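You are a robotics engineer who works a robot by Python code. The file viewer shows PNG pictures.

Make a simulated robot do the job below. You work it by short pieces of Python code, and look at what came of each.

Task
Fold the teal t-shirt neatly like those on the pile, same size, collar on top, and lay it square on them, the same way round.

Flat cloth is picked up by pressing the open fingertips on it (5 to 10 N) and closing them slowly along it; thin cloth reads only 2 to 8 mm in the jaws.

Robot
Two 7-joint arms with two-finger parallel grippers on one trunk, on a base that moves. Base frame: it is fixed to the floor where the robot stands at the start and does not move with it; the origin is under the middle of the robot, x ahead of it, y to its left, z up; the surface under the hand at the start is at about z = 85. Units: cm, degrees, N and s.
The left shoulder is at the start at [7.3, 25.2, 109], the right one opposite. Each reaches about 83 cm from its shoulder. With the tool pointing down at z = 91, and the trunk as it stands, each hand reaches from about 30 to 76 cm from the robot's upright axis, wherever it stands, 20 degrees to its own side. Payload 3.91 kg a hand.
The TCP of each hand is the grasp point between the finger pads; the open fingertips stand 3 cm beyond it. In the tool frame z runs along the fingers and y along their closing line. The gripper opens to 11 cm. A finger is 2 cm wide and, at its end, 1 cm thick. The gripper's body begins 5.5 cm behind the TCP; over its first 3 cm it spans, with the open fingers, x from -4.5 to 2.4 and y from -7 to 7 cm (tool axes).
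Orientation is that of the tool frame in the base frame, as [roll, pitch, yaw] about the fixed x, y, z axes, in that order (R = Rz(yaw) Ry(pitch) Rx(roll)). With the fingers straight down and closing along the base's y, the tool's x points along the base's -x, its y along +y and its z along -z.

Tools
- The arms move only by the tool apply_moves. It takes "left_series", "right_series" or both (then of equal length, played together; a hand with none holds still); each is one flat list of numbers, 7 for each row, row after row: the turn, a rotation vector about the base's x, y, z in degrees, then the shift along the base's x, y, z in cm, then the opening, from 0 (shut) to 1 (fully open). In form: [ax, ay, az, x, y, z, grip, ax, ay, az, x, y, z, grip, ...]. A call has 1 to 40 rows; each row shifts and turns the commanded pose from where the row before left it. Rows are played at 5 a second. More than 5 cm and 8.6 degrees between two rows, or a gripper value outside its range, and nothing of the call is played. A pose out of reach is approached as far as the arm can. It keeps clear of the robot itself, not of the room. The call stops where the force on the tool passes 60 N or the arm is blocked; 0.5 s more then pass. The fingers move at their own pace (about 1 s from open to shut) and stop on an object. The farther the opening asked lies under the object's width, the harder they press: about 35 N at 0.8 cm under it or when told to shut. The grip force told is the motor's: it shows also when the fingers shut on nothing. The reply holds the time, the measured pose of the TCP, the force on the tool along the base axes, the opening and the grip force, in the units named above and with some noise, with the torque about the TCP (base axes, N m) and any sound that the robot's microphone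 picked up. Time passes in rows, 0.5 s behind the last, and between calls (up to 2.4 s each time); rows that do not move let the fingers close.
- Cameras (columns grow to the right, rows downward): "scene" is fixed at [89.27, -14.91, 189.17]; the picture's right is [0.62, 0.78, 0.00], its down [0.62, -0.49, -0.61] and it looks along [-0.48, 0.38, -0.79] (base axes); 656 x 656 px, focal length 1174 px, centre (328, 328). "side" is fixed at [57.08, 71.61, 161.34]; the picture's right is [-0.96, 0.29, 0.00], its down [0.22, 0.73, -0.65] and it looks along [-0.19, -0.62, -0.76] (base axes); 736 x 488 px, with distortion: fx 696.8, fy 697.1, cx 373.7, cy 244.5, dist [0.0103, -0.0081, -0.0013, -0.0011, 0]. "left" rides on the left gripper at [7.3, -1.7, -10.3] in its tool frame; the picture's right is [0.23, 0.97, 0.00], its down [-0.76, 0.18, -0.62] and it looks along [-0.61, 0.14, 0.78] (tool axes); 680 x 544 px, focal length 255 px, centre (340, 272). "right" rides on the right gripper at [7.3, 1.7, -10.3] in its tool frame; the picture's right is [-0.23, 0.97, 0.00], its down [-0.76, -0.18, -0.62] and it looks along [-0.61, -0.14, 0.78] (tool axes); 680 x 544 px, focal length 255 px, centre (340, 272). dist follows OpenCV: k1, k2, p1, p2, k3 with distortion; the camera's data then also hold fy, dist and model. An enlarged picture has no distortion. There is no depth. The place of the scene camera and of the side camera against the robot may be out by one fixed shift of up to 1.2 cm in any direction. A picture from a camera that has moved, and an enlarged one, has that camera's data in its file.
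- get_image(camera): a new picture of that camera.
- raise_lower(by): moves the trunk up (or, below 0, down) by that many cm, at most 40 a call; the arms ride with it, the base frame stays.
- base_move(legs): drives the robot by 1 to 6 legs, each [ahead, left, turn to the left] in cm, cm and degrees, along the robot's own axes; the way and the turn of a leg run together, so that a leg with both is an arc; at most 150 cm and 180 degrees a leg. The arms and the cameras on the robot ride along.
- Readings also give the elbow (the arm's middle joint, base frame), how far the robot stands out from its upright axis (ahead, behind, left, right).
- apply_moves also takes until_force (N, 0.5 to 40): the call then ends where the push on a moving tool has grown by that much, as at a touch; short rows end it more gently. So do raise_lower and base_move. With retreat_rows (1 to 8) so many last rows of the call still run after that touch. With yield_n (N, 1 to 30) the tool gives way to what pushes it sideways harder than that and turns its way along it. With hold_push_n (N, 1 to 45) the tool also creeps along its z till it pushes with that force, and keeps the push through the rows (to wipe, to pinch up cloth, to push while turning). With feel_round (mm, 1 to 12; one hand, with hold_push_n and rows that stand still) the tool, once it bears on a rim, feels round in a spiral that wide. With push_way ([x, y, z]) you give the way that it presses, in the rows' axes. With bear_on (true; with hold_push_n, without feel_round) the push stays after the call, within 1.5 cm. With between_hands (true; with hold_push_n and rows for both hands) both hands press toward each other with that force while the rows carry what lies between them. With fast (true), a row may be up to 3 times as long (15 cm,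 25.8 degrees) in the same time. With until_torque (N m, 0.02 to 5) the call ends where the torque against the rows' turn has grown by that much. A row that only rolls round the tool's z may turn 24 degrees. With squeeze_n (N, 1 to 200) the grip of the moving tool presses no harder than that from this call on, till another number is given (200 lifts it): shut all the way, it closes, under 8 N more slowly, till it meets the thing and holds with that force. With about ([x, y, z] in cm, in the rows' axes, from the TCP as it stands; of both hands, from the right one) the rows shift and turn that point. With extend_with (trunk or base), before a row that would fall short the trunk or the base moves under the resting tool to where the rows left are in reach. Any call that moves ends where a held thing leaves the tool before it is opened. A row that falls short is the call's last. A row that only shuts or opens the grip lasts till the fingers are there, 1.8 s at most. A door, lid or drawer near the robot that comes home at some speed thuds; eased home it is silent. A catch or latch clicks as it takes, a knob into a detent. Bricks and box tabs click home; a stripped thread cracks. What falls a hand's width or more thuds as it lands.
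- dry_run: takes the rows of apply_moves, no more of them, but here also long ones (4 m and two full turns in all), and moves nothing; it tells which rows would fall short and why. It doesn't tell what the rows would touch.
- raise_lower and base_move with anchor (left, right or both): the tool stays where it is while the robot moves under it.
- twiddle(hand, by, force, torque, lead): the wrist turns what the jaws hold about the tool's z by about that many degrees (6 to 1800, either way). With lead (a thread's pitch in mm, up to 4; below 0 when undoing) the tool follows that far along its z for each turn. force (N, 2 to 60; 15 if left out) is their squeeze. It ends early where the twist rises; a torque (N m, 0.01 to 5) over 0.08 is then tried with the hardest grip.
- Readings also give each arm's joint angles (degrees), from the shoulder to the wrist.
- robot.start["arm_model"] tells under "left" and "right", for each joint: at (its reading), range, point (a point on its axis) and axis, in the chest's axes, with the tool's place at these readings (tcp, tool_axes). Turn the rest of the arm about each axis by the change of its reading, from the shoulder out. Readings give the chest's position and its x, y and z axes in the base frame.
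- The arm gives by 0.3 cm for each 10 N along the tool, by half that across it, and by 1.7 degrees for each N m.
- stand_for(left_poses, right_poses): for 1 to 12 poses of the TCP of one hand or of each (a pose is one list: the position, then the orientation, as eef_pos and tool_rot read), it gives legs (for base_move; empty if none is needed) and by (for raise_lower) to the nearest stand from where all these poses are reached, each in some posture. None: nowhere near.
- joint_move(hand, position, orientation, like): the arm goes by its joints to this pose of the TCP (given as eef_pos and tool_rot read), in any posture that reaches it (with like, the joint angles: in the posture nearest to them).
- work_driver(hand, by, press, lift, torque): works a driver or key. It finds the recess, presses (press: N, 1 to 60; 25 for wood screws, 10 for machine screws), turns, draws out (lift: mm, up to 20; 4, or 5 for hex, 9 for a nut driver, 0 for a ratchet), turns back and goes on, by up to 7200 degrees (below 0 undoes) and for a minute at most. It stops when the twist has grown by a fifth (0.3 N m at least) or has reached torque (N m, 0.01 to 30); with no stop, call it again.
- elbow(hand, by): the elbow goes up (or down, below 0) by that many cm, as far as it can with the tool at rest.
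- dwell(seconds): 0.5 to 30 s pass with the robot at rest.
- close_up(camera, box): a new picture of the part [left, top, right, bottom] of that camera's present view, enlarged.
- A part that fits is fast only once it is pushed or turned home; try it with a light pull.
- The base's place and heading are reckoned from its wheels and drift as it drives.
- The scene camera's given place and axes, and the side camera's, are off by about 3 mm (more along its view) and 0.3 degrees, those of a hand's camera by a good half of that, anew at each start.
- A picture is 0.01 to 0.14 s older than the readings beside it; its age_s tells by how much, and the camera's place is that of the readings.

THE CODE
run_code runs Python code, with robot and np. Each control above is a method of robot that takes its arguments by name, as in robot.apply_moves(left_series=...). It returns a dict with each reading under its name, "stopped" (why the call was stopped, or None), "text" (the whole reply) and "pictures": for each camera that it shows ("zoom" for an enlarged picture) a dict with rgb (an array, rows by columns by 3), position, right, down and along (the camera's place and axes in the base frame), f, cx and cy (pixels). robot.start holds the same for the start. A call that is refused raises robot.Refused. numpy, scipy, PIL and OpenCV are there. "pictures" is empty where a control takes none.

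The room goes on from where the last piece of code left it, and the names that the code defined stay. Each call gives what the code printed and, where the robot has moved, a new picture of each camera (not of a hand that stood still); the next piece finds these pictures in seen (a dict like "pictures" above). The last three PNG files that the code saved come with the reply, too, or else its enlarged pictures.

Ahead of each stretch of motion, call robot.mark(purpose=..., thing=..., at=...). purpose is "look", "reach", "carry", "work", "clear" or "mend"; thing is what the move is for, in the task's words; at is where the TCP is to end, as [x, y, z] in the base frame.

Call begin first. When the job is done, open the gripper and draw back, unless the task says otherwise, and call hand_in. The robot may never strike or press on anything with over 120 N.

Request:
begin()

```text
The code runs in /workdir/runs/start0.
t: 0.0
left_eef_pos: [36.1, 49.65, 117.06]
left_tool_rot: [-179.7, 0.2, 179.9]
left_wrist_force: [0.0, 0.0, 0.0]
left_moment: [0.0, 0.0, 0.0]
left_finger_gap: 11.02
left_grasp_force: 0.1
left_joint angles: [42.6, 128.4, 1.3, 98.1, 130.0, -97.8, 7.1]
left_elbow: [5.8, 51.3, 129.91]
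right_eef_pos: [29.94, 4.58, 113.11]
right_tool_rot: [179.7, 0.1, 179.5]
right_wrist_force: [0.0, 0.0, 0.0]
right_moment: [0.0, 0.0, 0.0]
right_finger_gap: 11.02
right_grasp_force: 0.0
right_joint angles: [150.7, 5.2, -75.1, 104.7, -56.4, 97.2, -73.7]
right_elbow: [35.7, -25.3, 126.5]
trunk travel left (down, up): [-35.4, 16.0]
robot x, y, heading: [-0.11, 0.05, -0.1]
stands out: [43.0, 30.0, 58.0, 32.0]
chest position: [5.54, 0.01, 110.02]
chest axes: [[0.8619, 0.0, -0.5071], [0.0, 1.0, 0.0], [0.5071, 0.0, 0.8619]]
at 0 s; pictures: scene, right, left, side
```

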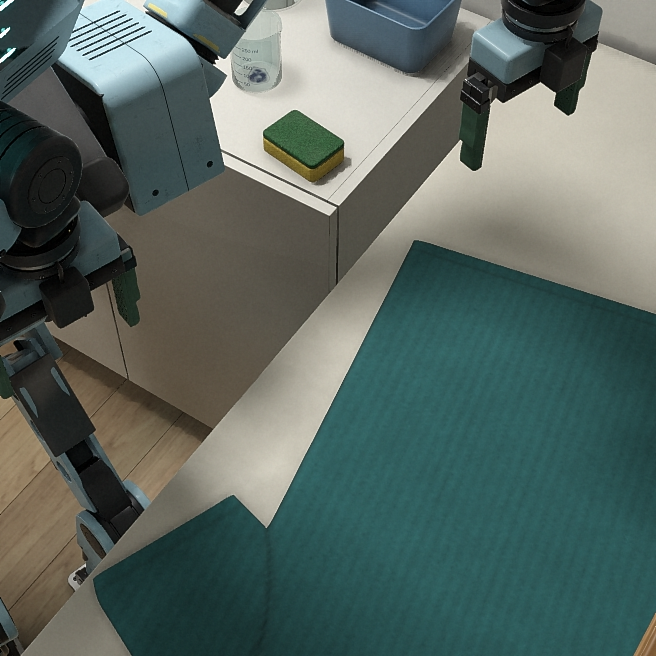

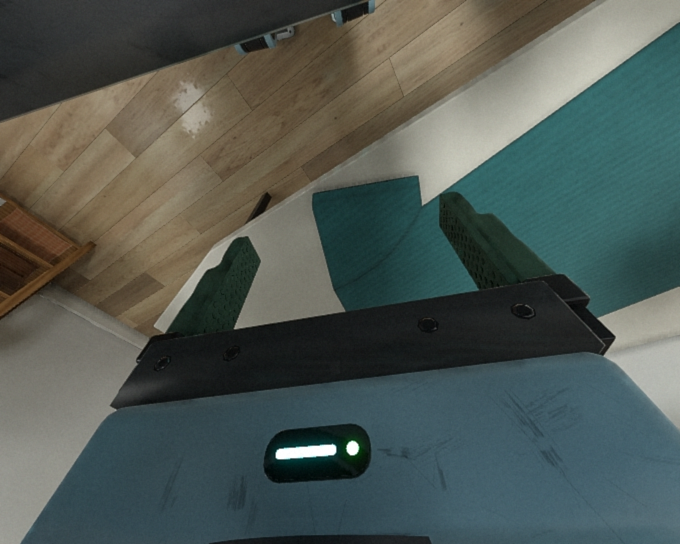

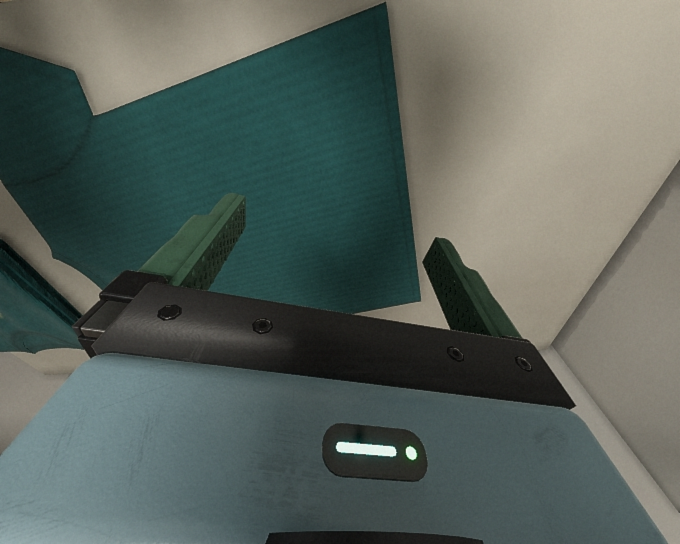

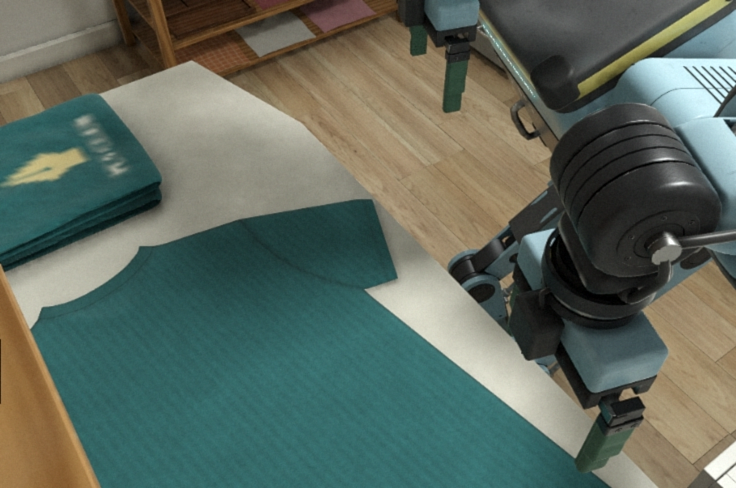

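```python
import cv2, json
from PIL import Image
S=robot.start
print(S.keys())
for k,v in S['pictures'].items():
    print(k,{a:(b if a!='rgb' else b.shape) for a,b in v.items()})
print(S['arm_model'])
print(S['text'])
def save(name,rgb,s=1):
    im=Image.fromarray(np.asarray(rgb).astype(np.uint8))
    if s!=1: im=im.resize((int(im.width*s),int(im.height*s)),Image.LANCZOS)
    im.save(name)
save('side0.png',S['pictures']['side']['rgb'],2)
save('left0.png',S['pictures']['left']['rgb'],2)
save('right0.png',S['pictures']['right']['rgb'],2)
```

```text
dict_keys(['stopped', 'text', 't', 'left_eef_pos', 'left_tool_rot', 'left_wrist_force', 'left_moment', 'left_finger_gap', 'left_grasp_force', 'left_joint angles', 'left_elbow', 'right_eef_pos', 'right_tool_rot', 'right_wrist_force', 'right_moment', 'right_finger_gap', 'right_grasp_force', 'right_joint angles', 'right_elbow', 'trunk travel left (down, up)', 'robot x, y, heading', 'stands out', 'chest position', 'chest axes', 'pictures', 'arm_model'])
scene {'position': array([ 89.27, -14.91, 189.17]), 'right': array([0.6224, 0.7827, 0.    ]), 'down': array([ 0.6207, -0.4935, -0.6093]), 'along': array([-0.4769,  0.3792, -0.793 ]), 'f': 1173.8, 'cx': 328.0, 'cy': 328.0, 'age_s': 0.114, 'rgb': (656, 656, 3)}
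right {'position': array([ 22.69,   6.3 , 123.48]), 'right': array([0.2354, 0.9719, 0.0069]), 'down': array([ 0.7594, -0.1884,  0.6228]), 'along': array([ 0.6066, -0.1413, -0.7823]), 'f': 255.4, 'cx': 340.0, 'cy': 272.0, 'age_s': 0.123, 'rgb': (544, 680, 3)}
left {'position': array([ 28.82,  47.95, 127.36]), 'right': array([-0.2253,  0.9742, -0.0051]), 'down': array([0.7596, 0.179 , 0.6252]), 'along': array([ 0.61  ,  0.137 , -0.7805]), 'f': 255.4, 'cx': 340.0, 'cy': 272.0, 'age_s': 0.129, 'rgb': (544, 680, 3)}
side {'position': array([ 57.08,  71.61, 161.34]), 'right': array([-0.9578,  0.2875,  0.    ]), 'down': array([ 0.2178,  0.7258, -0.6526]), 'along': array([-0.1876, -0.625 , -0.7577]), 'f': 696.8, 'cx': 373.7, 'cy': 244.5, 'fy': 697.1, 'dist': array([ 0.0103, -0.0081, -0.0013, -0.0011,  0.    ]), 'model': 'radial', 'age_s': 0.127, 'rgb': (488, 736, 3)}
{'left': {'at': [42.65, 128.38, 1.29, 98.13, 130.02, -97.78, 7.15], 'range': [[-66.0, 170.0], [-23.0, 147.0], [-147.0, 147.0], [2.0, 144.0], [-164.0, 164.0], [-115.0, 115.0], [-172.0, 172.0]], 'point': [[2.0, 18.2, 0.0], [2.0, 25.2, 0.0], [-2.2, 33.03, 4.56], [-9.83, 51.25, 17.27], [-3.14, 52.34, 25.0], [13.06, 49.74, 37.92], [15.87, 49.71, 33.19]], 'axis': [[0.0, -1.0, 0.0], [0.7356, 0.0, 0.6775], [0.4206, -0.784, -0.4567], [0.5475, 0.6207, -0.5613], [-0.7757, 0.1247, -0.6187], [-0.1116, -0.9919, -0.0601], [-0.5106, 0.0054, 0.8598]], 'slides': [False, False, False, False, False, False, False], 'tcp': [22.76, 49.64, 21.59], 'tool_axes': [[-0.8598, 0.0022, -0.5106], [0.0046, 1.0, -0.0035], [0.5106, -0.0054, -0.8598]]}, 'right': {'at': [150.66, 5.19, -75.11, 104.71, -56.36, 97.17, -73.7], 'range': [[-66.0, 170.0], [-23.0, 147.0], [-147.0, 147.0], [2.0, 144.0], [-164.0, 164.0], [-115.0, 115.0], [-172.0, 172.0]], 'point':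 [[2.0, -18.2, 0.0], [2.0, -25.2, 0.0], [6.87, -26.1, 8.67], [17.7, -25.32, 29.5], [16.03, -15.47, 31.93], [9.78, 4.45, 31.4], [12.58, 4.49, 26.67]], 'axis': [[0.0, -1.0, 0.0], [0.8717, 0.0, -0.49], [0.4879, -0.0904, 0.8682], [-0.8539, -0.2559, 0.4533], [-0.2991, 0.9539, -0.025], [-0.8276, -0.2724, -0.4908], [0.5086, 0.006, -0.861]], 'slides': [False, False, False, False, False, False, False], 'tcp': [19.45, 4.57, 15.05], 'tool_axes': [[-0.861, 0.0087, -0.5085], [0.0045, 0.9999, 0.0096], [0.5086, 0.006, -0.861]]}}
t: 0.0
left_eef_pos: [36.1, 49.65, 117.06]
left_tool_rot: [-179.7, 0.2, 179.9]
left_wrist_force: [0.0, 0.0, 0.0]
left_moment: [0.0, 0.0, 0.0]
left_finger_gap: 11.02
left_grasp_force: 0.1
left_joint angles: [42.6, 128.4, 1.3, 98.1, 130.0, -97.8, 7.1]
left_elbow: [5.8, 51.3, 129.91]
right_eef_pos: [29.94, 4.58, 113.11]
right_tool_rot: [179.7, 0.1, 179.5]
right_wrist_force: [0.0, 0.0, 0.0]
right_moment: [0.0, 0.0, 0.0]
right_finger_gap: 11.02
right_grasp_force: 0.0
right_joint angles: [150.7, 5.2, -75.1, 104.7, -56.4, 97.2, -73.7]
right_elbow: [35.7, -25.3, 126.5]
trunk travel left (down, up): [-35.4, 16.0]
robot x, y, heading: [-0.11, 0.05, -0.1]
stands out: [43.0, 30.0, 58.0, 32.0]
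chest position: [5.54, 0.01, 110.02]
chest axes: [[0.8619, 0.0, -0.5071], [0.0, 1.0, 0.0], [0.5071, 0.0, 0.8619]]
at 0 s; pictures: side0.png, left0.png, right0.png
```

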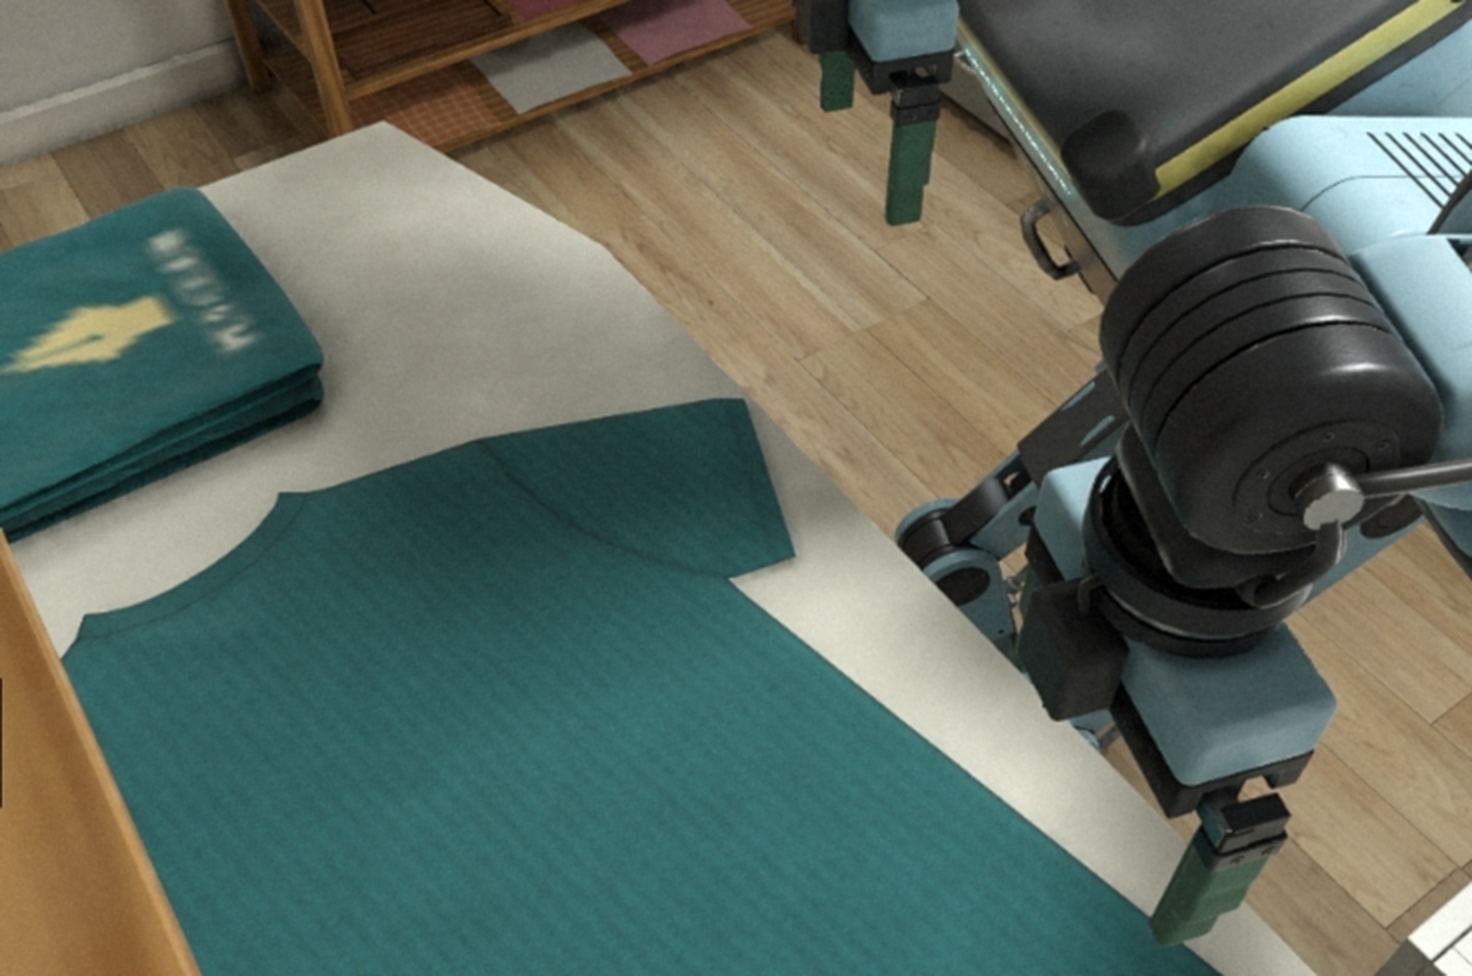

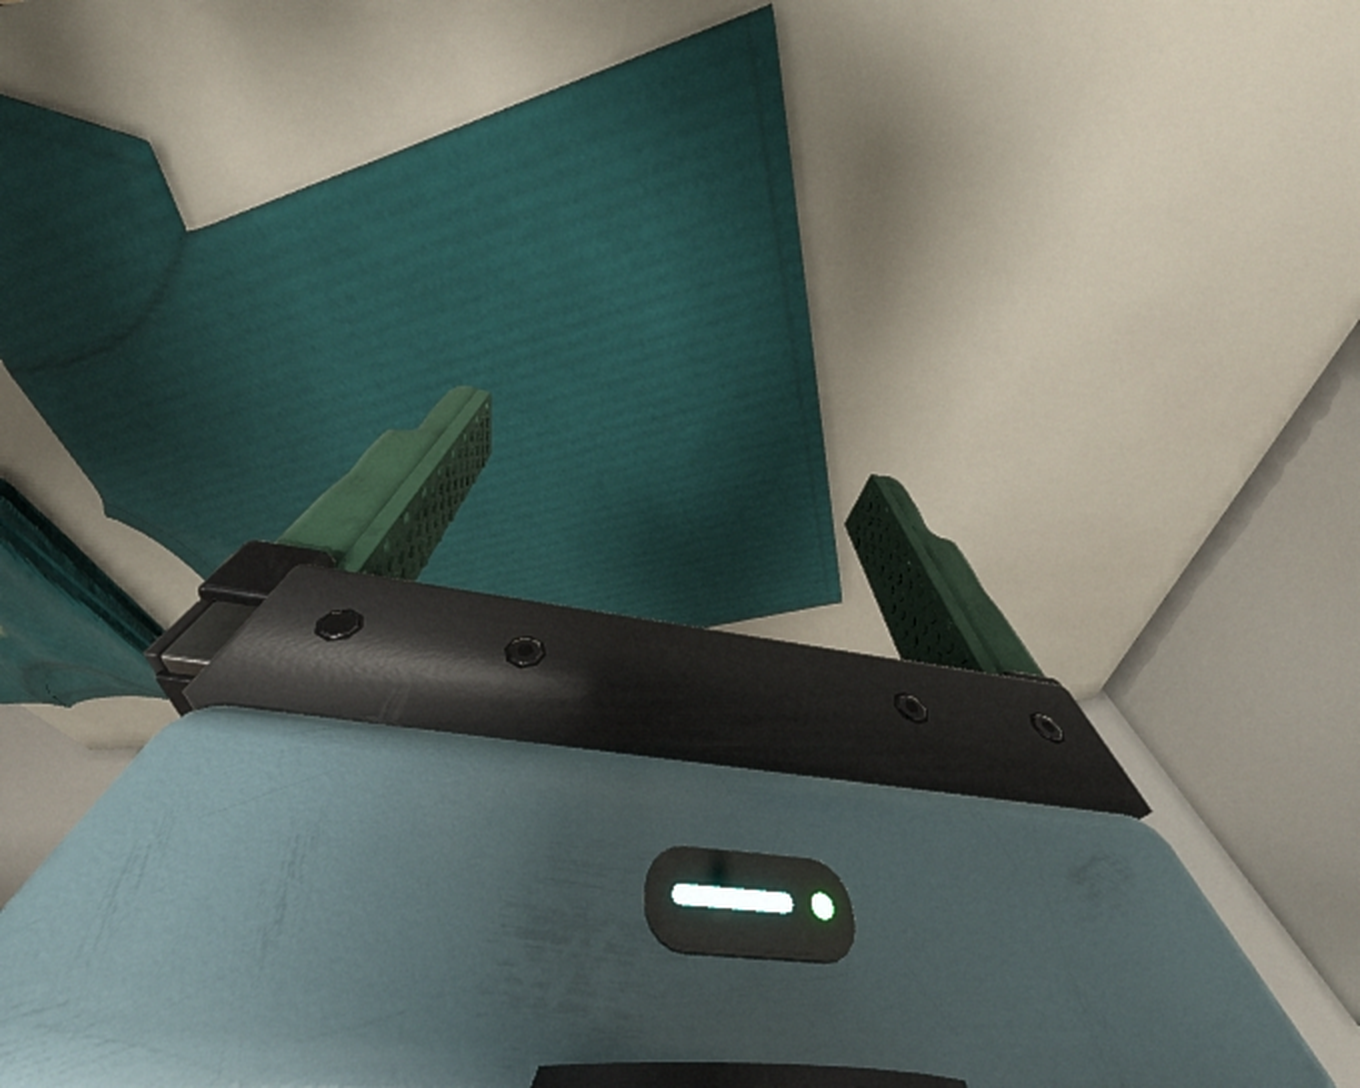

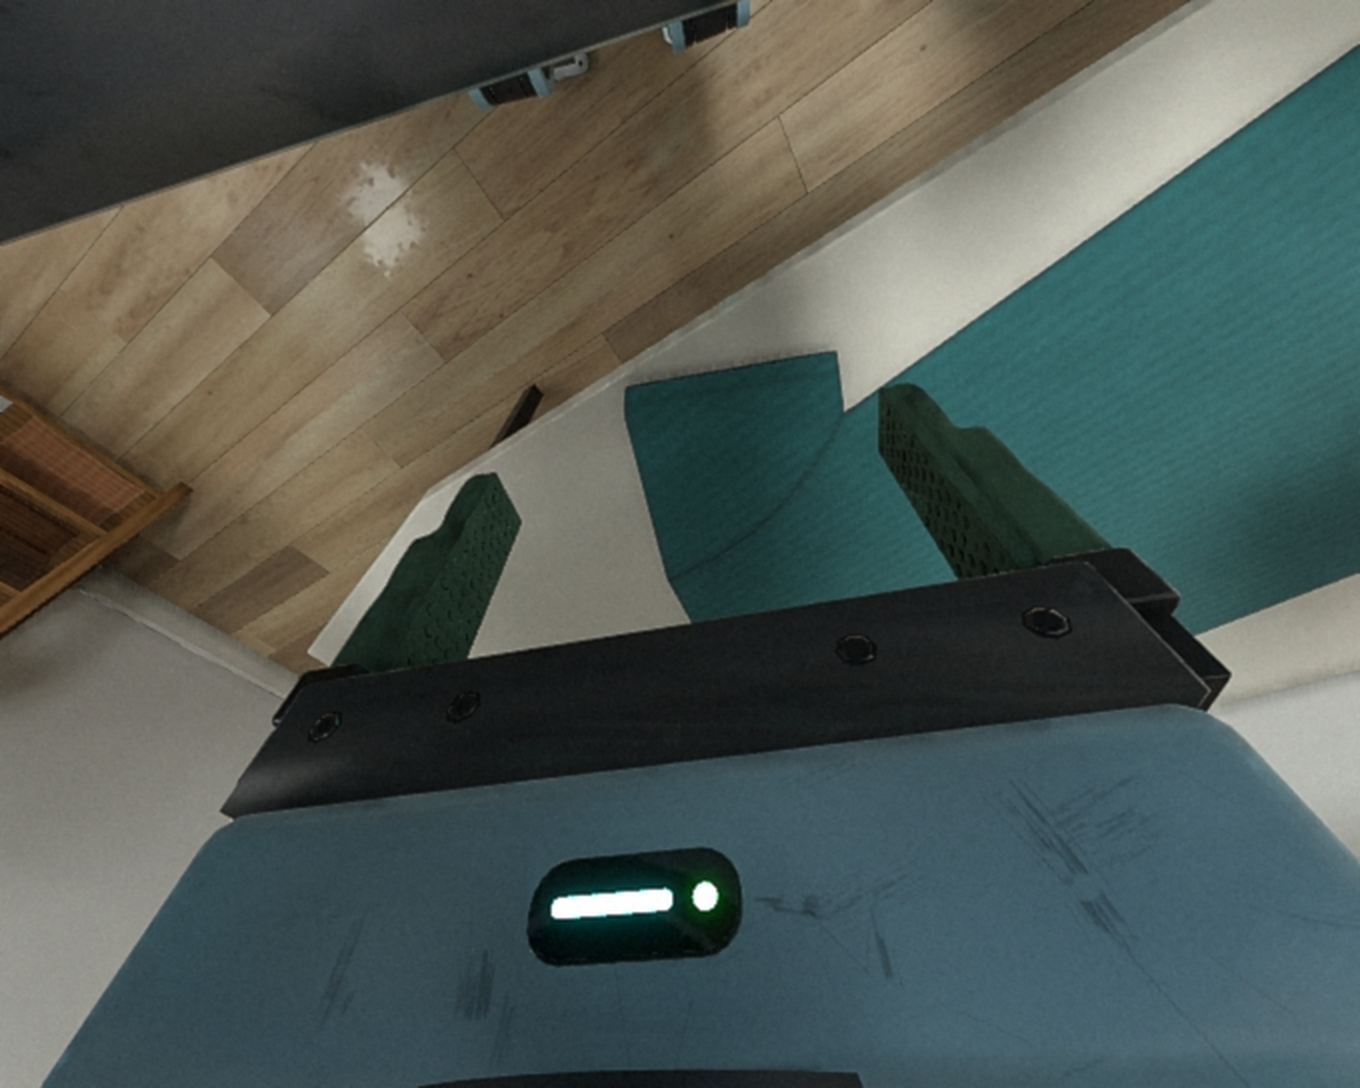

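```python
from scipy.spatial.transform import Rotation as Rot
def ray(c,u,v):
    if 'dist' in c and c['dist'] is not None and np.any(c['dist']):
        K=np.array([[c['f'],0,c['cx']],[0,c.get('fy',c['f']),c['cy']],[0,0,1]])
        x,y=cv2.undistortPoints(np.array([[[u,v]]],float),K,np.array(c['dist'],float))[0,0]
    else:
        x=(u-c['cx'])/c['f']; y=(v-c['cy'])/c.get('fy',c['f'])
    d=np.array(c['along'])+x*np.array(c['right'])+y*np.array(c['down'])
    return np.array(c['position'],float),d/np.linalg.norm(d)
def unp(c,u,v,z=85):
    p,d=ray(c,u,v); return p+d*(z-p[2])/d[2]
def proj(c,P):
    P=np.asarray(P,float); q=P-np.array(c['position'])
    Z=q@np.array(c['along']); x=(q@np.array(c['right']))/Z; y=(q@np.array(c['down']))/Z
    if 'dist' in c and c['dist'] is not None:
        k1,k2,p1,p2,k3=c['dist']; r2=x*x+y*y; rad=1+k1*r2+k2*r2**2+k3*r2**3
        x,y=x*rad+2*p1*x*y+p2*(r2+2*x*x), y*rad+p1*(r2+2*y*y)+2*p2*x*y
        x=np.where(r2>1.5,1e3,x)
    u=c['f']*x+c['cx']; v=c.get('fy',c['f'])*y+c['cy']
    u=np.where(Z>0.5,u,-1e4)
    return np.stack([u,v],-1)
def tri(obs):
    A=np.zeros((3,3));b=np.zeros(3)
    rs=[ray(*o) for o in obs]
    for p,d in rs:
        M=np.eye(3)-np.outer(d,d);A+=M;b+=M@p
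    X=np.linalg.solve(A,b)
    return X,[round(float(np.linalg.norm(np.cross(X-p,d))),2) for p,d in rs]
def ortho(c,z=85,xr=(10,120),yr=(-60,80),s=8,grid=True):
    # picture: up = +x, left = +y
    xs=np.arange(xr[1],xr[0],-1/s); ys=np.arange(yr[1],yr[0],-1/s)
    X,Y=np.meshgrid(xs,ys,indexing='ij')
    uv=proj(c,np.stack([X,Y,np.full_like(X,z)],-1)).astype(np.float32)
    im=cv2.remap(np.ascontiguousarray(c['rgb']).astype(np.uint8),uv[...,0]-0.5,uv[...,1]-0.5,cv2.INTER_LINEAR)
    if grid: im=gridit(im,xr,yr,s)
    return im
def gridit(im,xr,yr,s,st=10):
    im=im.copy(); ov=im.copy()
    for x in range(int(np.ceil(xr[0]/st)*st),int(xr[1])+1,st):
        r=int(round((xr[1]-x)*s)); cv2.line(ov,(0,r),(im.shape[1],r),(255,255,0),1)
    for y in range(int(np.ceil(yr[0]/st)*st),int(yr[1])+1,st):
        cc=int(round((yr[1]-y)*s)); cv2.line(ov,(cc,0),(cc,im.shape[0]),(255,255,0),1)
    im=cv2.addWeighted(ov,0.35,im,0.65,0)
    for x in range(int(np.ceil(xr[0]/st)*st),int(xr[1])+1,st):
        r=int(round((xr[1]-x)*s)); cv2.putText(im,str(x),(2,r-2),0,0.45,(255,80,80),1)
    for y in range(int(np.ceil(yr[0]/st)*st),int(yr[1])+1,st):
        cc=int(round((yr[1]-y)*s)); cv2.putText(im,str(y),(cc+2,12),0,0.45,(255,80,80),1)
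    return im
P0=S['pictures']
for k in ['scene','side','left']:
    save(f'o_{k}.png',ortho(P0[k],xr=(0,130),yr=(-60,90),s=7))
# triangulate
print('armpit',tri([(P0['scene'],268,527),(P0['side'],365,289),(P0['left'],93.5,116),(P0['right'],422,206)]))
print('sleeve low',tri([(P0['scene'],233,495),(P0['side'],397.5,278),(P0['left'],74.5,70),(P0['right'],418,176)]))
print('sleeve top',tri([(P0['scene'],94,577),(P0['side'],373,200),(P0['right'],313,194)]))
print('hem',tri([(P0['scene'],415,240),(P0['left'],386,2)]))
```

```text
armpit (array([42.08780723, 15.1441024 , 84.97170968]), [0.4, 0.86, 0.49, 0.44])
sleeve low (array([37.07326027, 14.62958843, 84.99056422]), [0.45, 0.78, 0.52, 0.54])
sleeve top (array([36.0312929 , -1.10155869, 84.44233961]), [0.36, 0.7, 0.65])
hem (array([21.914423  , 51.77122496, 83.92160608]), [0.17, 0.17])
at 0 s; pictures: o_scene.png, o_side.png, o_left.png
```

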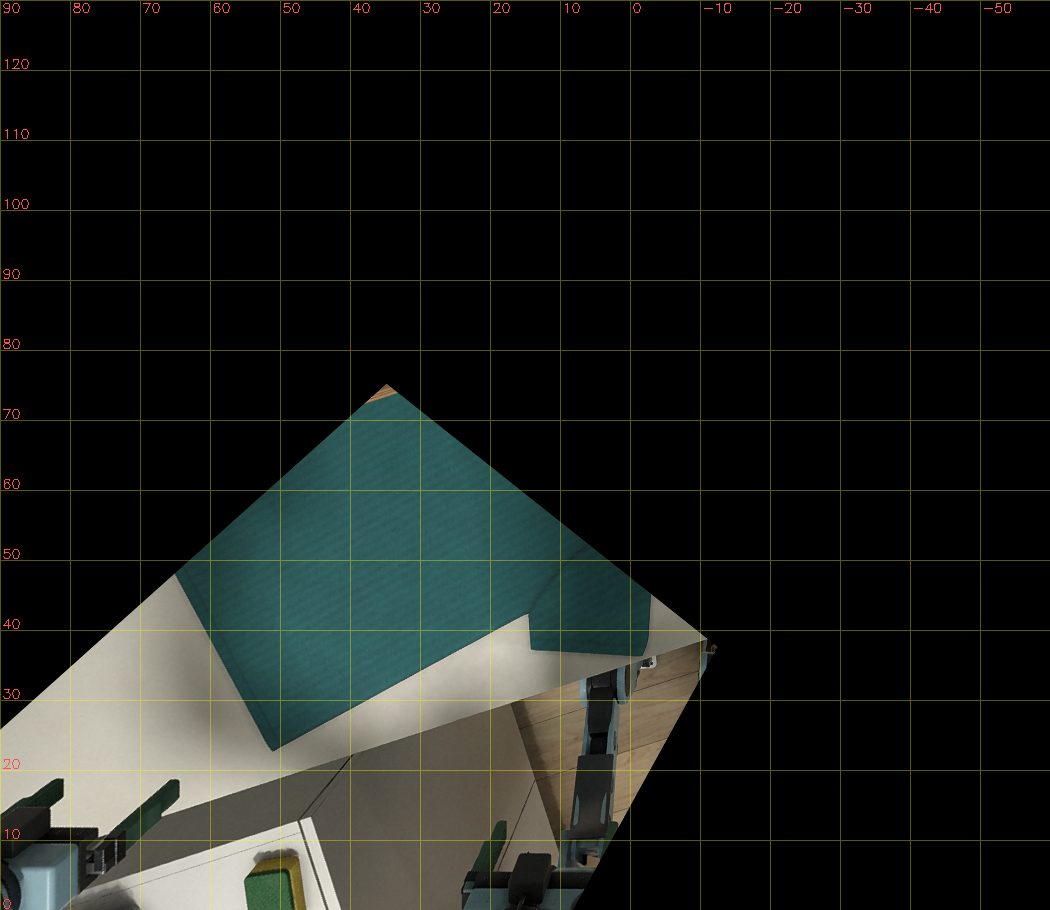

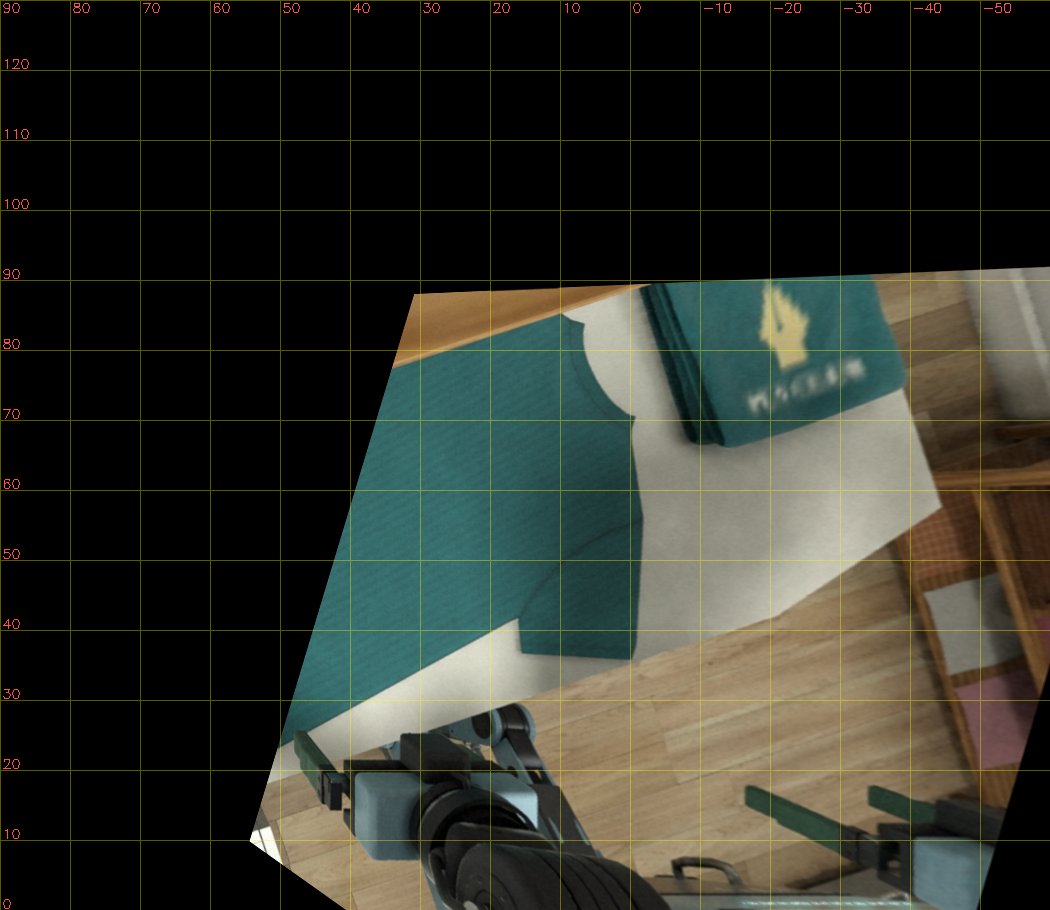

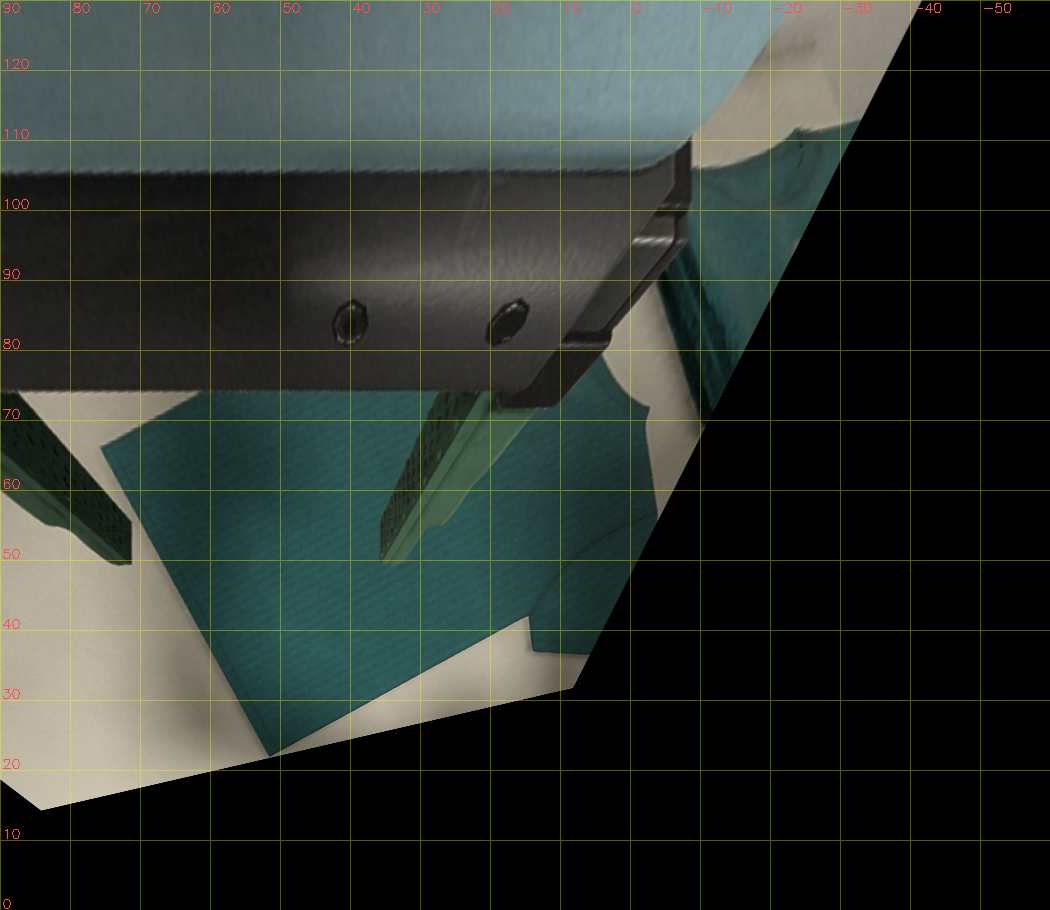

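```python
z1=robot.close_up(camera='side',box=[0,70,210,340])['pictures']['zoom']
print({a:(b if a!='rgb' else b.shape) for a,b in z1.items()})
z2=robot.close_up(camera='left',box=[0,220,160,400])['pictures']['zoom']
z3=robot.close_up(camera='scene',box=[536,536,656,656])['pictures']['zoom']
```

```text
{'position': array([ 57.08,  71.61, 161.34]), 'right': array([-0.9578,  0.2875,  0.    ]), 'down': array([ 0.2178,  0.7258, -0.6526]), 'along': array([-0.1876, -0.625 , -0.7577]), 'f': 1258.3, 'cx': 672.2, 'cy': 314.0, 'age_s': 0.127, 'rgb': (486, 736, 3)}
at 0 s; pictures: 002_zoom.png, 003_zoom.png, 004_zoom.png
```

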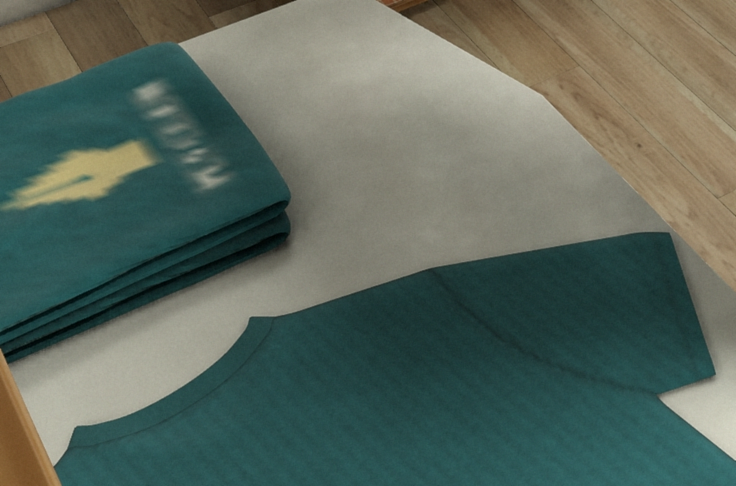

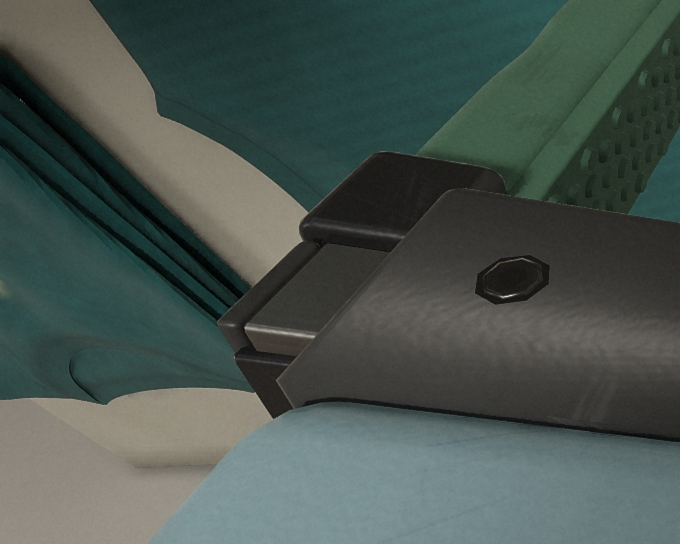

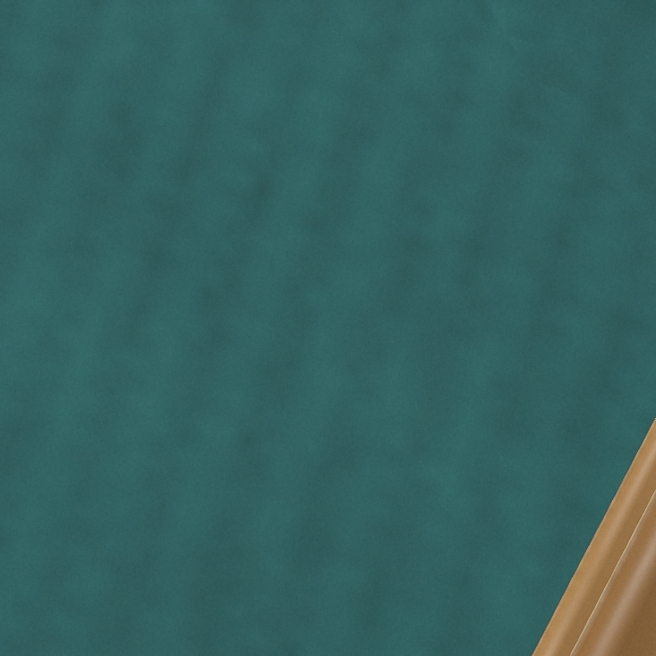

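```python
z1=robot.close_up(camera='scene',box=[0,260,300,656])['pictures']['zoom']
z2=robot.close_up(camera='side',box=[380,0,736,360])['pictures']['zoom']
z3=robot.close_up(camera='right',box=[150,0,450,200])['pictures']['zoom']
for P in [[60,30,88],[70,30,88],[80,30,88],[90,30,88],[100,30,88]]:
    r=robot.stand_for(left_poses=[P+[180,0,180]])
    print(P,r['text'])
```

```text
[60, 30, 88] legs: [[7.5, 0.0, 0.0]]
by: 0.0
[70, 30, 88] legs: [[15.0, 0.0, 0.0]]
by: 0.0
[80, 30, 88] legs: [[22.5, 0.0, 0.0]]
by: 0.0
[90, 30, 88] legs: [[15.0, 0.0, 0.0], [0.0, 0.0, -30.0]]
by: 0.0
[100, 30, 88] legs: None
by: None
at 0 s; pictures: scene, side, 005_zoom.png, 006_zoom.png, 007_zoom.png
```

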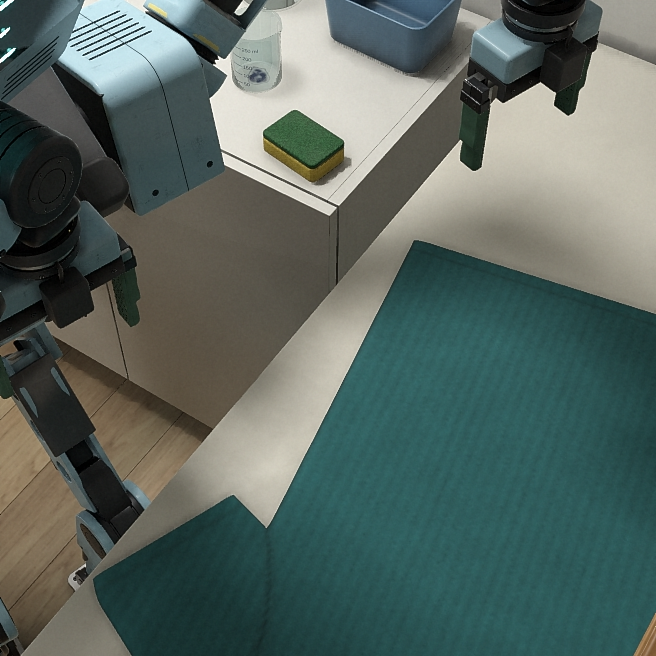

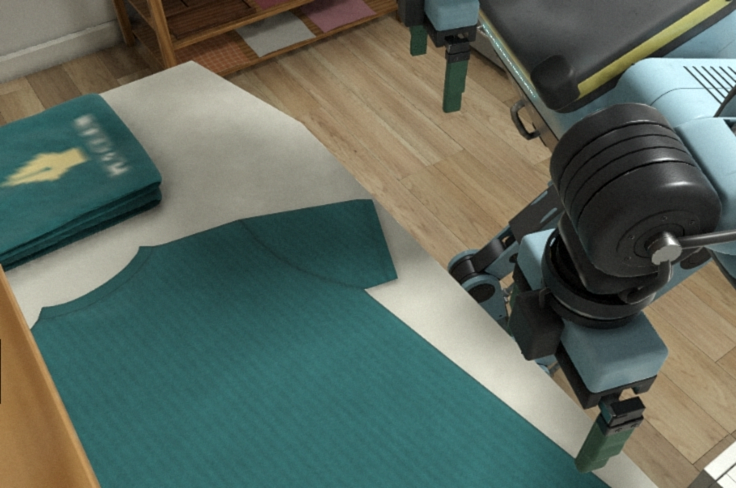

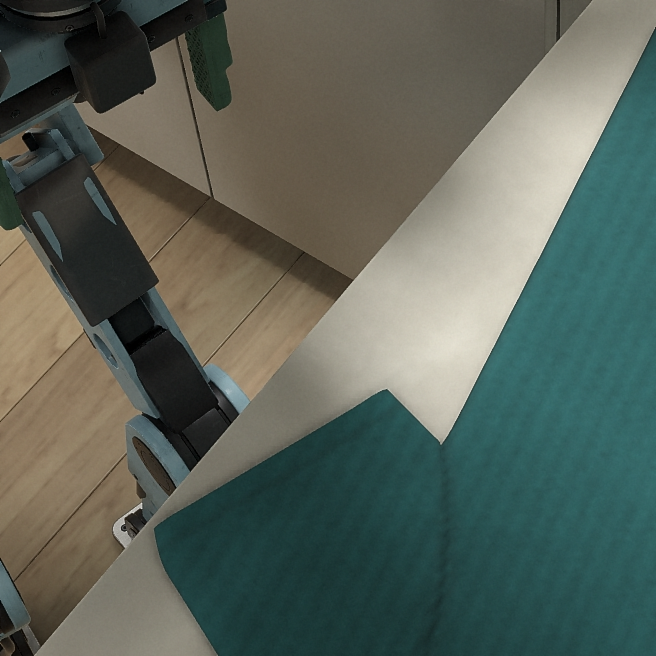

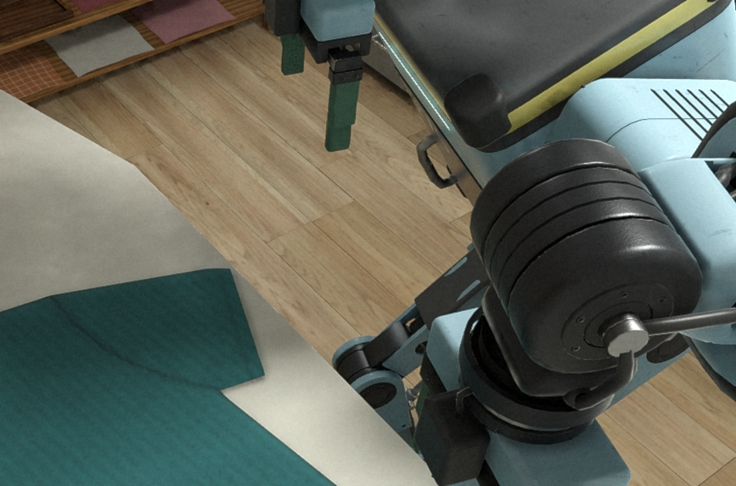

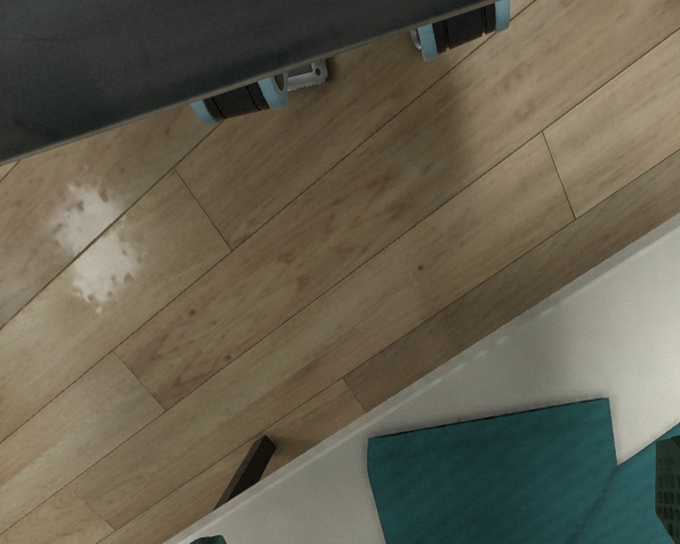

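```python
TH=np.radians(18.0)
def uv(P):
    P=np.asarray(P,float); return np.round([P[0]*np.cos(TH)+P[1]*np.sin(TH),-P[0]*np.sin(TH)+P[1]*np.cos(TH)]+list(P[2:]),1)
sd,sc,lf,rt=P0['side'],P0['scene'],P0['left'],P0['right']
print('table edge scene',[uv(unp(sc,*p)) for p in [(25,655),(213,428),(338,283),(458,143)]])
print('table edge side',[uv(unp(sd,*p)) for p in [(651,487),(448,273),(303,122),(191,61),(102,93)]])
print('table edge right',[uv(unp(rt,*p)) for p in [(596,2),(213,247),(155,326)]])
print('floor side: rack legs, wall',[uv(unp(sd,*p,z=0)) for p in [(128,46),(0,83),(115,47),(225,78),(398,14)]])
print('floor right: rack, wall, leg',[uv(unp(rt,*p,z=0)) for p in [(95,245),(50,284),(148,335),(268,195)]])
print('left cab floor',[uv(unp(sc,*p,z=0)) for p in [(213,428),(60,340)]])
for z in (85,90,95):
    print(z,'cab corner',uv(unp(sc,335,207,z)),uv(unp(sd,700,470,z)),'sponge',uv(unp(sc,305,150,z)),'beaker',uv(unp(sc,258,80,z)))
print('cab corner tri',tri([(sc,335,207),(sd,704,472)]))
print('knee',tri([(sc,110,515),(sd,478,285)]), tri([(sc,118,505),(rt,352,13)]))
print('table far corner (left cam)',uv(unp(lf,551,346)),uv(unp(lf,680,160)))
# cupboard edge
for nm,c,ps in [('side',sd,[(0,264),(100,487)]),('scene',sc,[(633.5,655),(655.5,613)])]:
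    for z in (85,110,120,130,140,150):
        print(nm,z,[uv(unp(c,*p,z)) for p in ps])
```

```text
table edge scene [array([ 33.8, -22.1,  85. ]), array([33.3,  7.3, 85. ]), array([33.5, 31.1, 85. ]), array([33.5, 58.9, 85. ])]
table edge side [array([33.9, 43.3, 85. ]), array([33.4,  6.6, 85. ]), array([ 33.2, -33. ,  85. ]), array([ 41.3, -60. ,  85. ]), array([ 58.4, -60. ,  85. ])]
table edge right [array([33.1, 25. , 85. ]), array([ 33. , -33.1,  85. ]), array([ 40.8, -61.2,  85. ])]
floor side: rack legs, wall [array([  18.6, -206.8,    0. ]), array([  67.9, -210.8,    0. ]), array([  23.2, -209.1,    0. ]), array([  -3.8, -165.5,    0. ]), array([ -85. , -164.3,    0. ])]
floor right: rack, wall, leg [array([  17.8, -159.2,    0. ]), array([  18.5, -213.3,    0. ]), array([  82.5, -208.3,    0. ]), array([ 47.1, -56.6,   0. ])]
left cab floor [array([-5. , 47.3,  0. ]), array([-43.3,  47. ,   0. ])]
85 cab corner [26.6 40.9 85. ] [27.8 45.1 85. ] sponge [18.  47.1 85. ] beaker [ 5.2 54.6 85. ]
90 cab corner [29.2 36.9 90. ] [31.  45.5 90. ] sponge [21.  42.8 90. ] beaker [ 8.8 50.  90. ]
95 cab corner [31.7 33.  95. ] [34.2 45.8 95. ] sponge [24.  38.5 95. ] beaker [12.4 45.4 95. ]
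cab corner tri (array([ 8.7998957 , 50.35067285, 79.51075102]), [0.16, 0.16])
knee (array([19.44937489,  6.67227983, 65.02049868]), [0.86, 0.86]) (array([15.35401396, 10.2802808 , 56.71654221]), [0.54, 0.54])
table far corner (left cam) [106.8  89.1  85. ] [58.1 88.4 85. ]
side 85 [array([ 84.3, -30.5,  85. ]), array([84.2,  8.4, 85. ])]
side 110 [array([ 81.7,  -4. , 110. ]), array([ 81.6,  22.1, 110. ])]
side 120 [array([ 80.7,   6.6, 120. ]), array([ 80.6,  27.7, 120. ])]
side 130 [array([ 79.6,  17.2, 130. ]), array([ 79.6,  33.2, 130. ])]
side 140 [array([ 78.6,  27.8, 140. ]), array([ 78.6,  38.7, 140. ])]
side 150 [array([ 77.6,  38.4, 150. ]), array([ 77.6,  44.2, 150. ])]
scene 85 [array([80.6,  8.8, 85. ]), array([80.6, 13.8, 85. ])]
scene 110 [array([ 80.5,  -3.3, 110. ]), array([ 80.5,   0.4, 110. ])]
scene 120 [array([ 80.5,  -8.2, 120. ]), array([ 80.5,  -4.9, 120. ])]
scene 130 [array([ 80.5, -13. , 130. ]), array([ 80.5, -10.2, 130. ])]
scene 140 [array([ 80.4, -17.9, 140. ]), array([ 80.4, -15.6, 140. ])]
scene 150 [array([ 80.4, -22.7, 150. ]), array([ 80.4, -20.9, 150. ])]
at 0 s; pictures: none, as the robot has not moved
```

```python
za=robot.close_up(camera='side',box=[60,140,200,240])['pictures']['zoom']
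zb=robot.close_up(camera='left',box=[0,225,100,385])['pictures']['zoom']
zc=robot.close_up(camera='side',box=[0,240,200,488])['pictures']['zoom']
```

```text
at 0 s; pictures: 014_zoom.png, 015_zoom.png, 016_zoom.png
```

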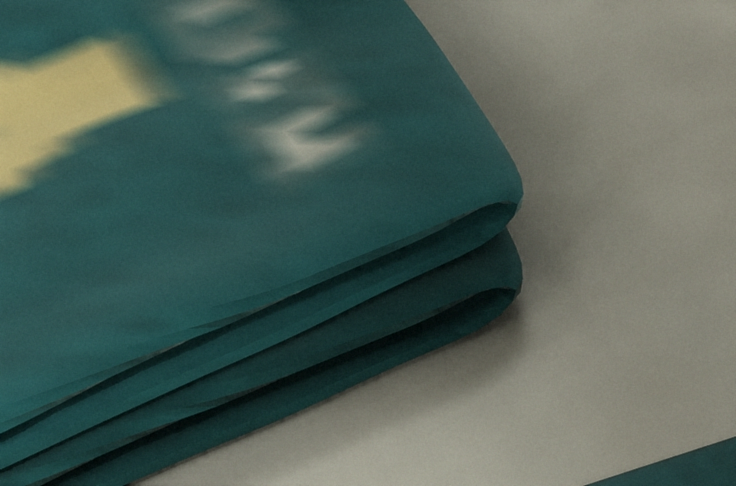

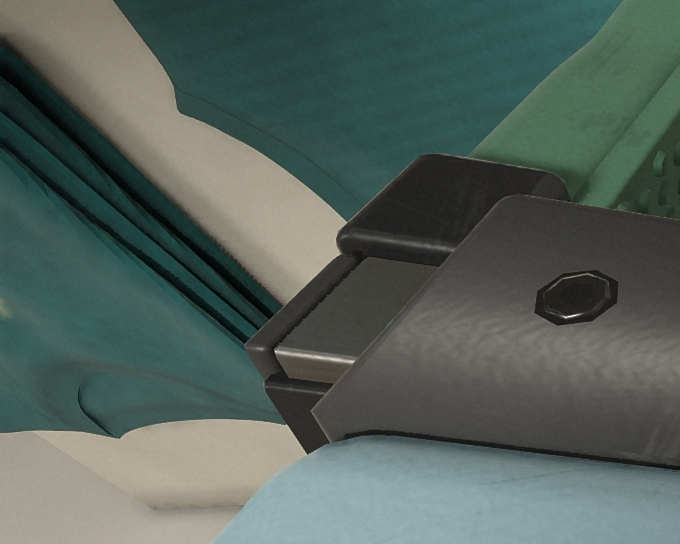

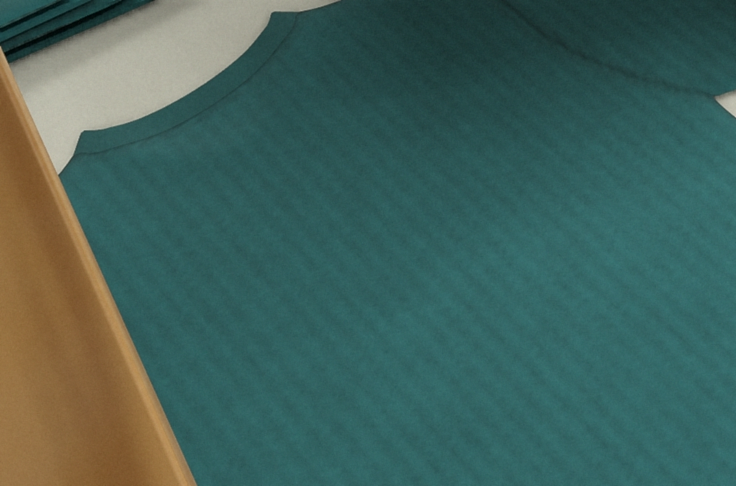

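```python
print('table far right corner',uv(unp(zb,150,507)),uv(unp(zb,40,432)),uv(unp(zb,238,506)))
for z in (85,100,115):
    print('body tangent',z,[np.round(unp(rt,*p,z),1) for p in [(0,122),(200,57),(370,2)]])
for z in (89,90,91,92):
    print(z,'pile collar (left cam): right neck pt',uv(unp(zb,118,437,z)),'back mid',uv(unp(zb,200,420,z)),'front',uv(unp(zb,100,373,z)),'shoulder',uv(unp(zb,0,432,z)))
    print('    top left edge left cam',uv(unp(zb,0,147,z)),uv(unp(zb,240,370,z)),' side cam',uv(unp(za,0,440,z)),uv(unp(za,500,203,z)), 'right edge',uv(unp(sd,0,128,z)),uv(unp(sd,90,94,z)),'near',uv(unp(za,407,0,z)),uv(unp(za,520,180,z)))
print('bottom left edge left cam',uv(unp(zb,0,42)),uv(unp(zb,280,310)),' side',uv(unp(za,130,485)),uv(unp(za,470,335)))
print('neck pt near',uv(unp(zb,177,111)),uv(unp(zc,273,12)),'far',uv(unp(zc,82,131)))
save('o1.png',ortho(sd,z=91,xr=(55,100),yr=(-40,10),s=16))
save('o2.png',ortho(zb,z=91,xr=(55,115),yr=(-35,15),s=14))
```

```text
table far right corner [109.5 -63.3  85. ] [ 97.5 -62.9  85. ] [110.  -54.9  85. ]
body tangent 85 [array([ 17.6, -37.7,  85. ]), array([17.9, -8.8, 85. ]), array([18.2, 10.9, 85. ])]
body tangent 100 [array([ 19.6, -20.6, 100. ]), array([ 19.8,  -2.9, 100. ]), array([ 19.9,   9.1, 100. ])]
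body tangent 115 [array([ 21.6,  -3.4, 115. ]), array([ 21.6,   3. , 115. ]), array([ 21.7,   7.3, 115. ])]
89 pile collar (left cam): right neck pt [ 93.4 -48.   89. ] back mid [ 91.8 -40.   89. ] front [ 86.  -42.7  89. ] shoulder [ 92.1 -56.6  89. ]
    top left edge left cam [ 66.5 -31.1  89. ] [ 86.5 -32.5  89. ]  side cam [ 76.  -28.1  89. ] [ 60.3 -29.1  89. ] right edge [ 75.9 -54.7  89. ] [ 61.1 -55.1  89. ] near [ 59.  -39.6  89. ] [ 59.4 -29.7  89. ]
90 pile collar (left cam): right neck pt [ 92.1 -45.8  90. ] back mid [ 90.6 -38.   90. ] front [ 84.8 -40.7  90. ] shoulder [ 90.8 -54.1  90. ]
    top left edge left cam [ 65.9 -29.3  90. ] [ 85.3 -30.7  90. ]  side cam [ 76. -27.  90.] [ 60.5 -28.   90. ] right edge [ 75.9 -53.2  90. ] [ 61.3 -53.7  90. ] near [ 59.2 -38.3  90. ] [ 59.6 -28.6  90. ]
91 pile collar (left cam): right neck pt [ 90.7 -43.6  91. ] back mid [ 89.3 -36.   91. ] front [ 83.7 -38.6  91. ] shoulder [ 89.5 -51.7  91. ]
    top left edge left cam [ 65.2 -27.5  91. ] [ 84.1 -28.9  91. ]  side cam [ 76. -26.  91.] [ 60.8 -26.9  91. ] right edge [ 75.9 -51.8  91. ] [ 61.5 -52.2  91. ] near [ 59.5 -37.1  91. ] [ 59.9 -27.5  91. ]
92 pile collar (left cam): right neck pt [ 89.4 -41.4  92. ] back mid [ 88. -34.  92.] front [ 82.5 -36.5  92. ] shoulder [ 88.2 -49.3  92. ]
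    top left edge left cam [ 64.6 -25.8  92. ] [ 83. -27.  92.]  side cam [ 76.  -24.9  92. ] [ 61.  -25.8  92. ] right edge [ 76.  -50.3  92. ] [ 61.7 -50.7  92. ] near [ 59.7 -35.8  92. ] [ 60.1 -26.3  92. ]
bottom left edge left cam [ 62.  -31.2  85. ] [ 84.7 -31.5  85. ]  side [ 73.4 -28.5  85. ] [ 62.6 -28.5  85. ]
neck pt near [ 67.4 -24.9  85. ] [ 66.8 -22.5  85. ] far [ 81.7 -19.8  85. ]
at 0 s; pictures: o1.png, o2.png
```

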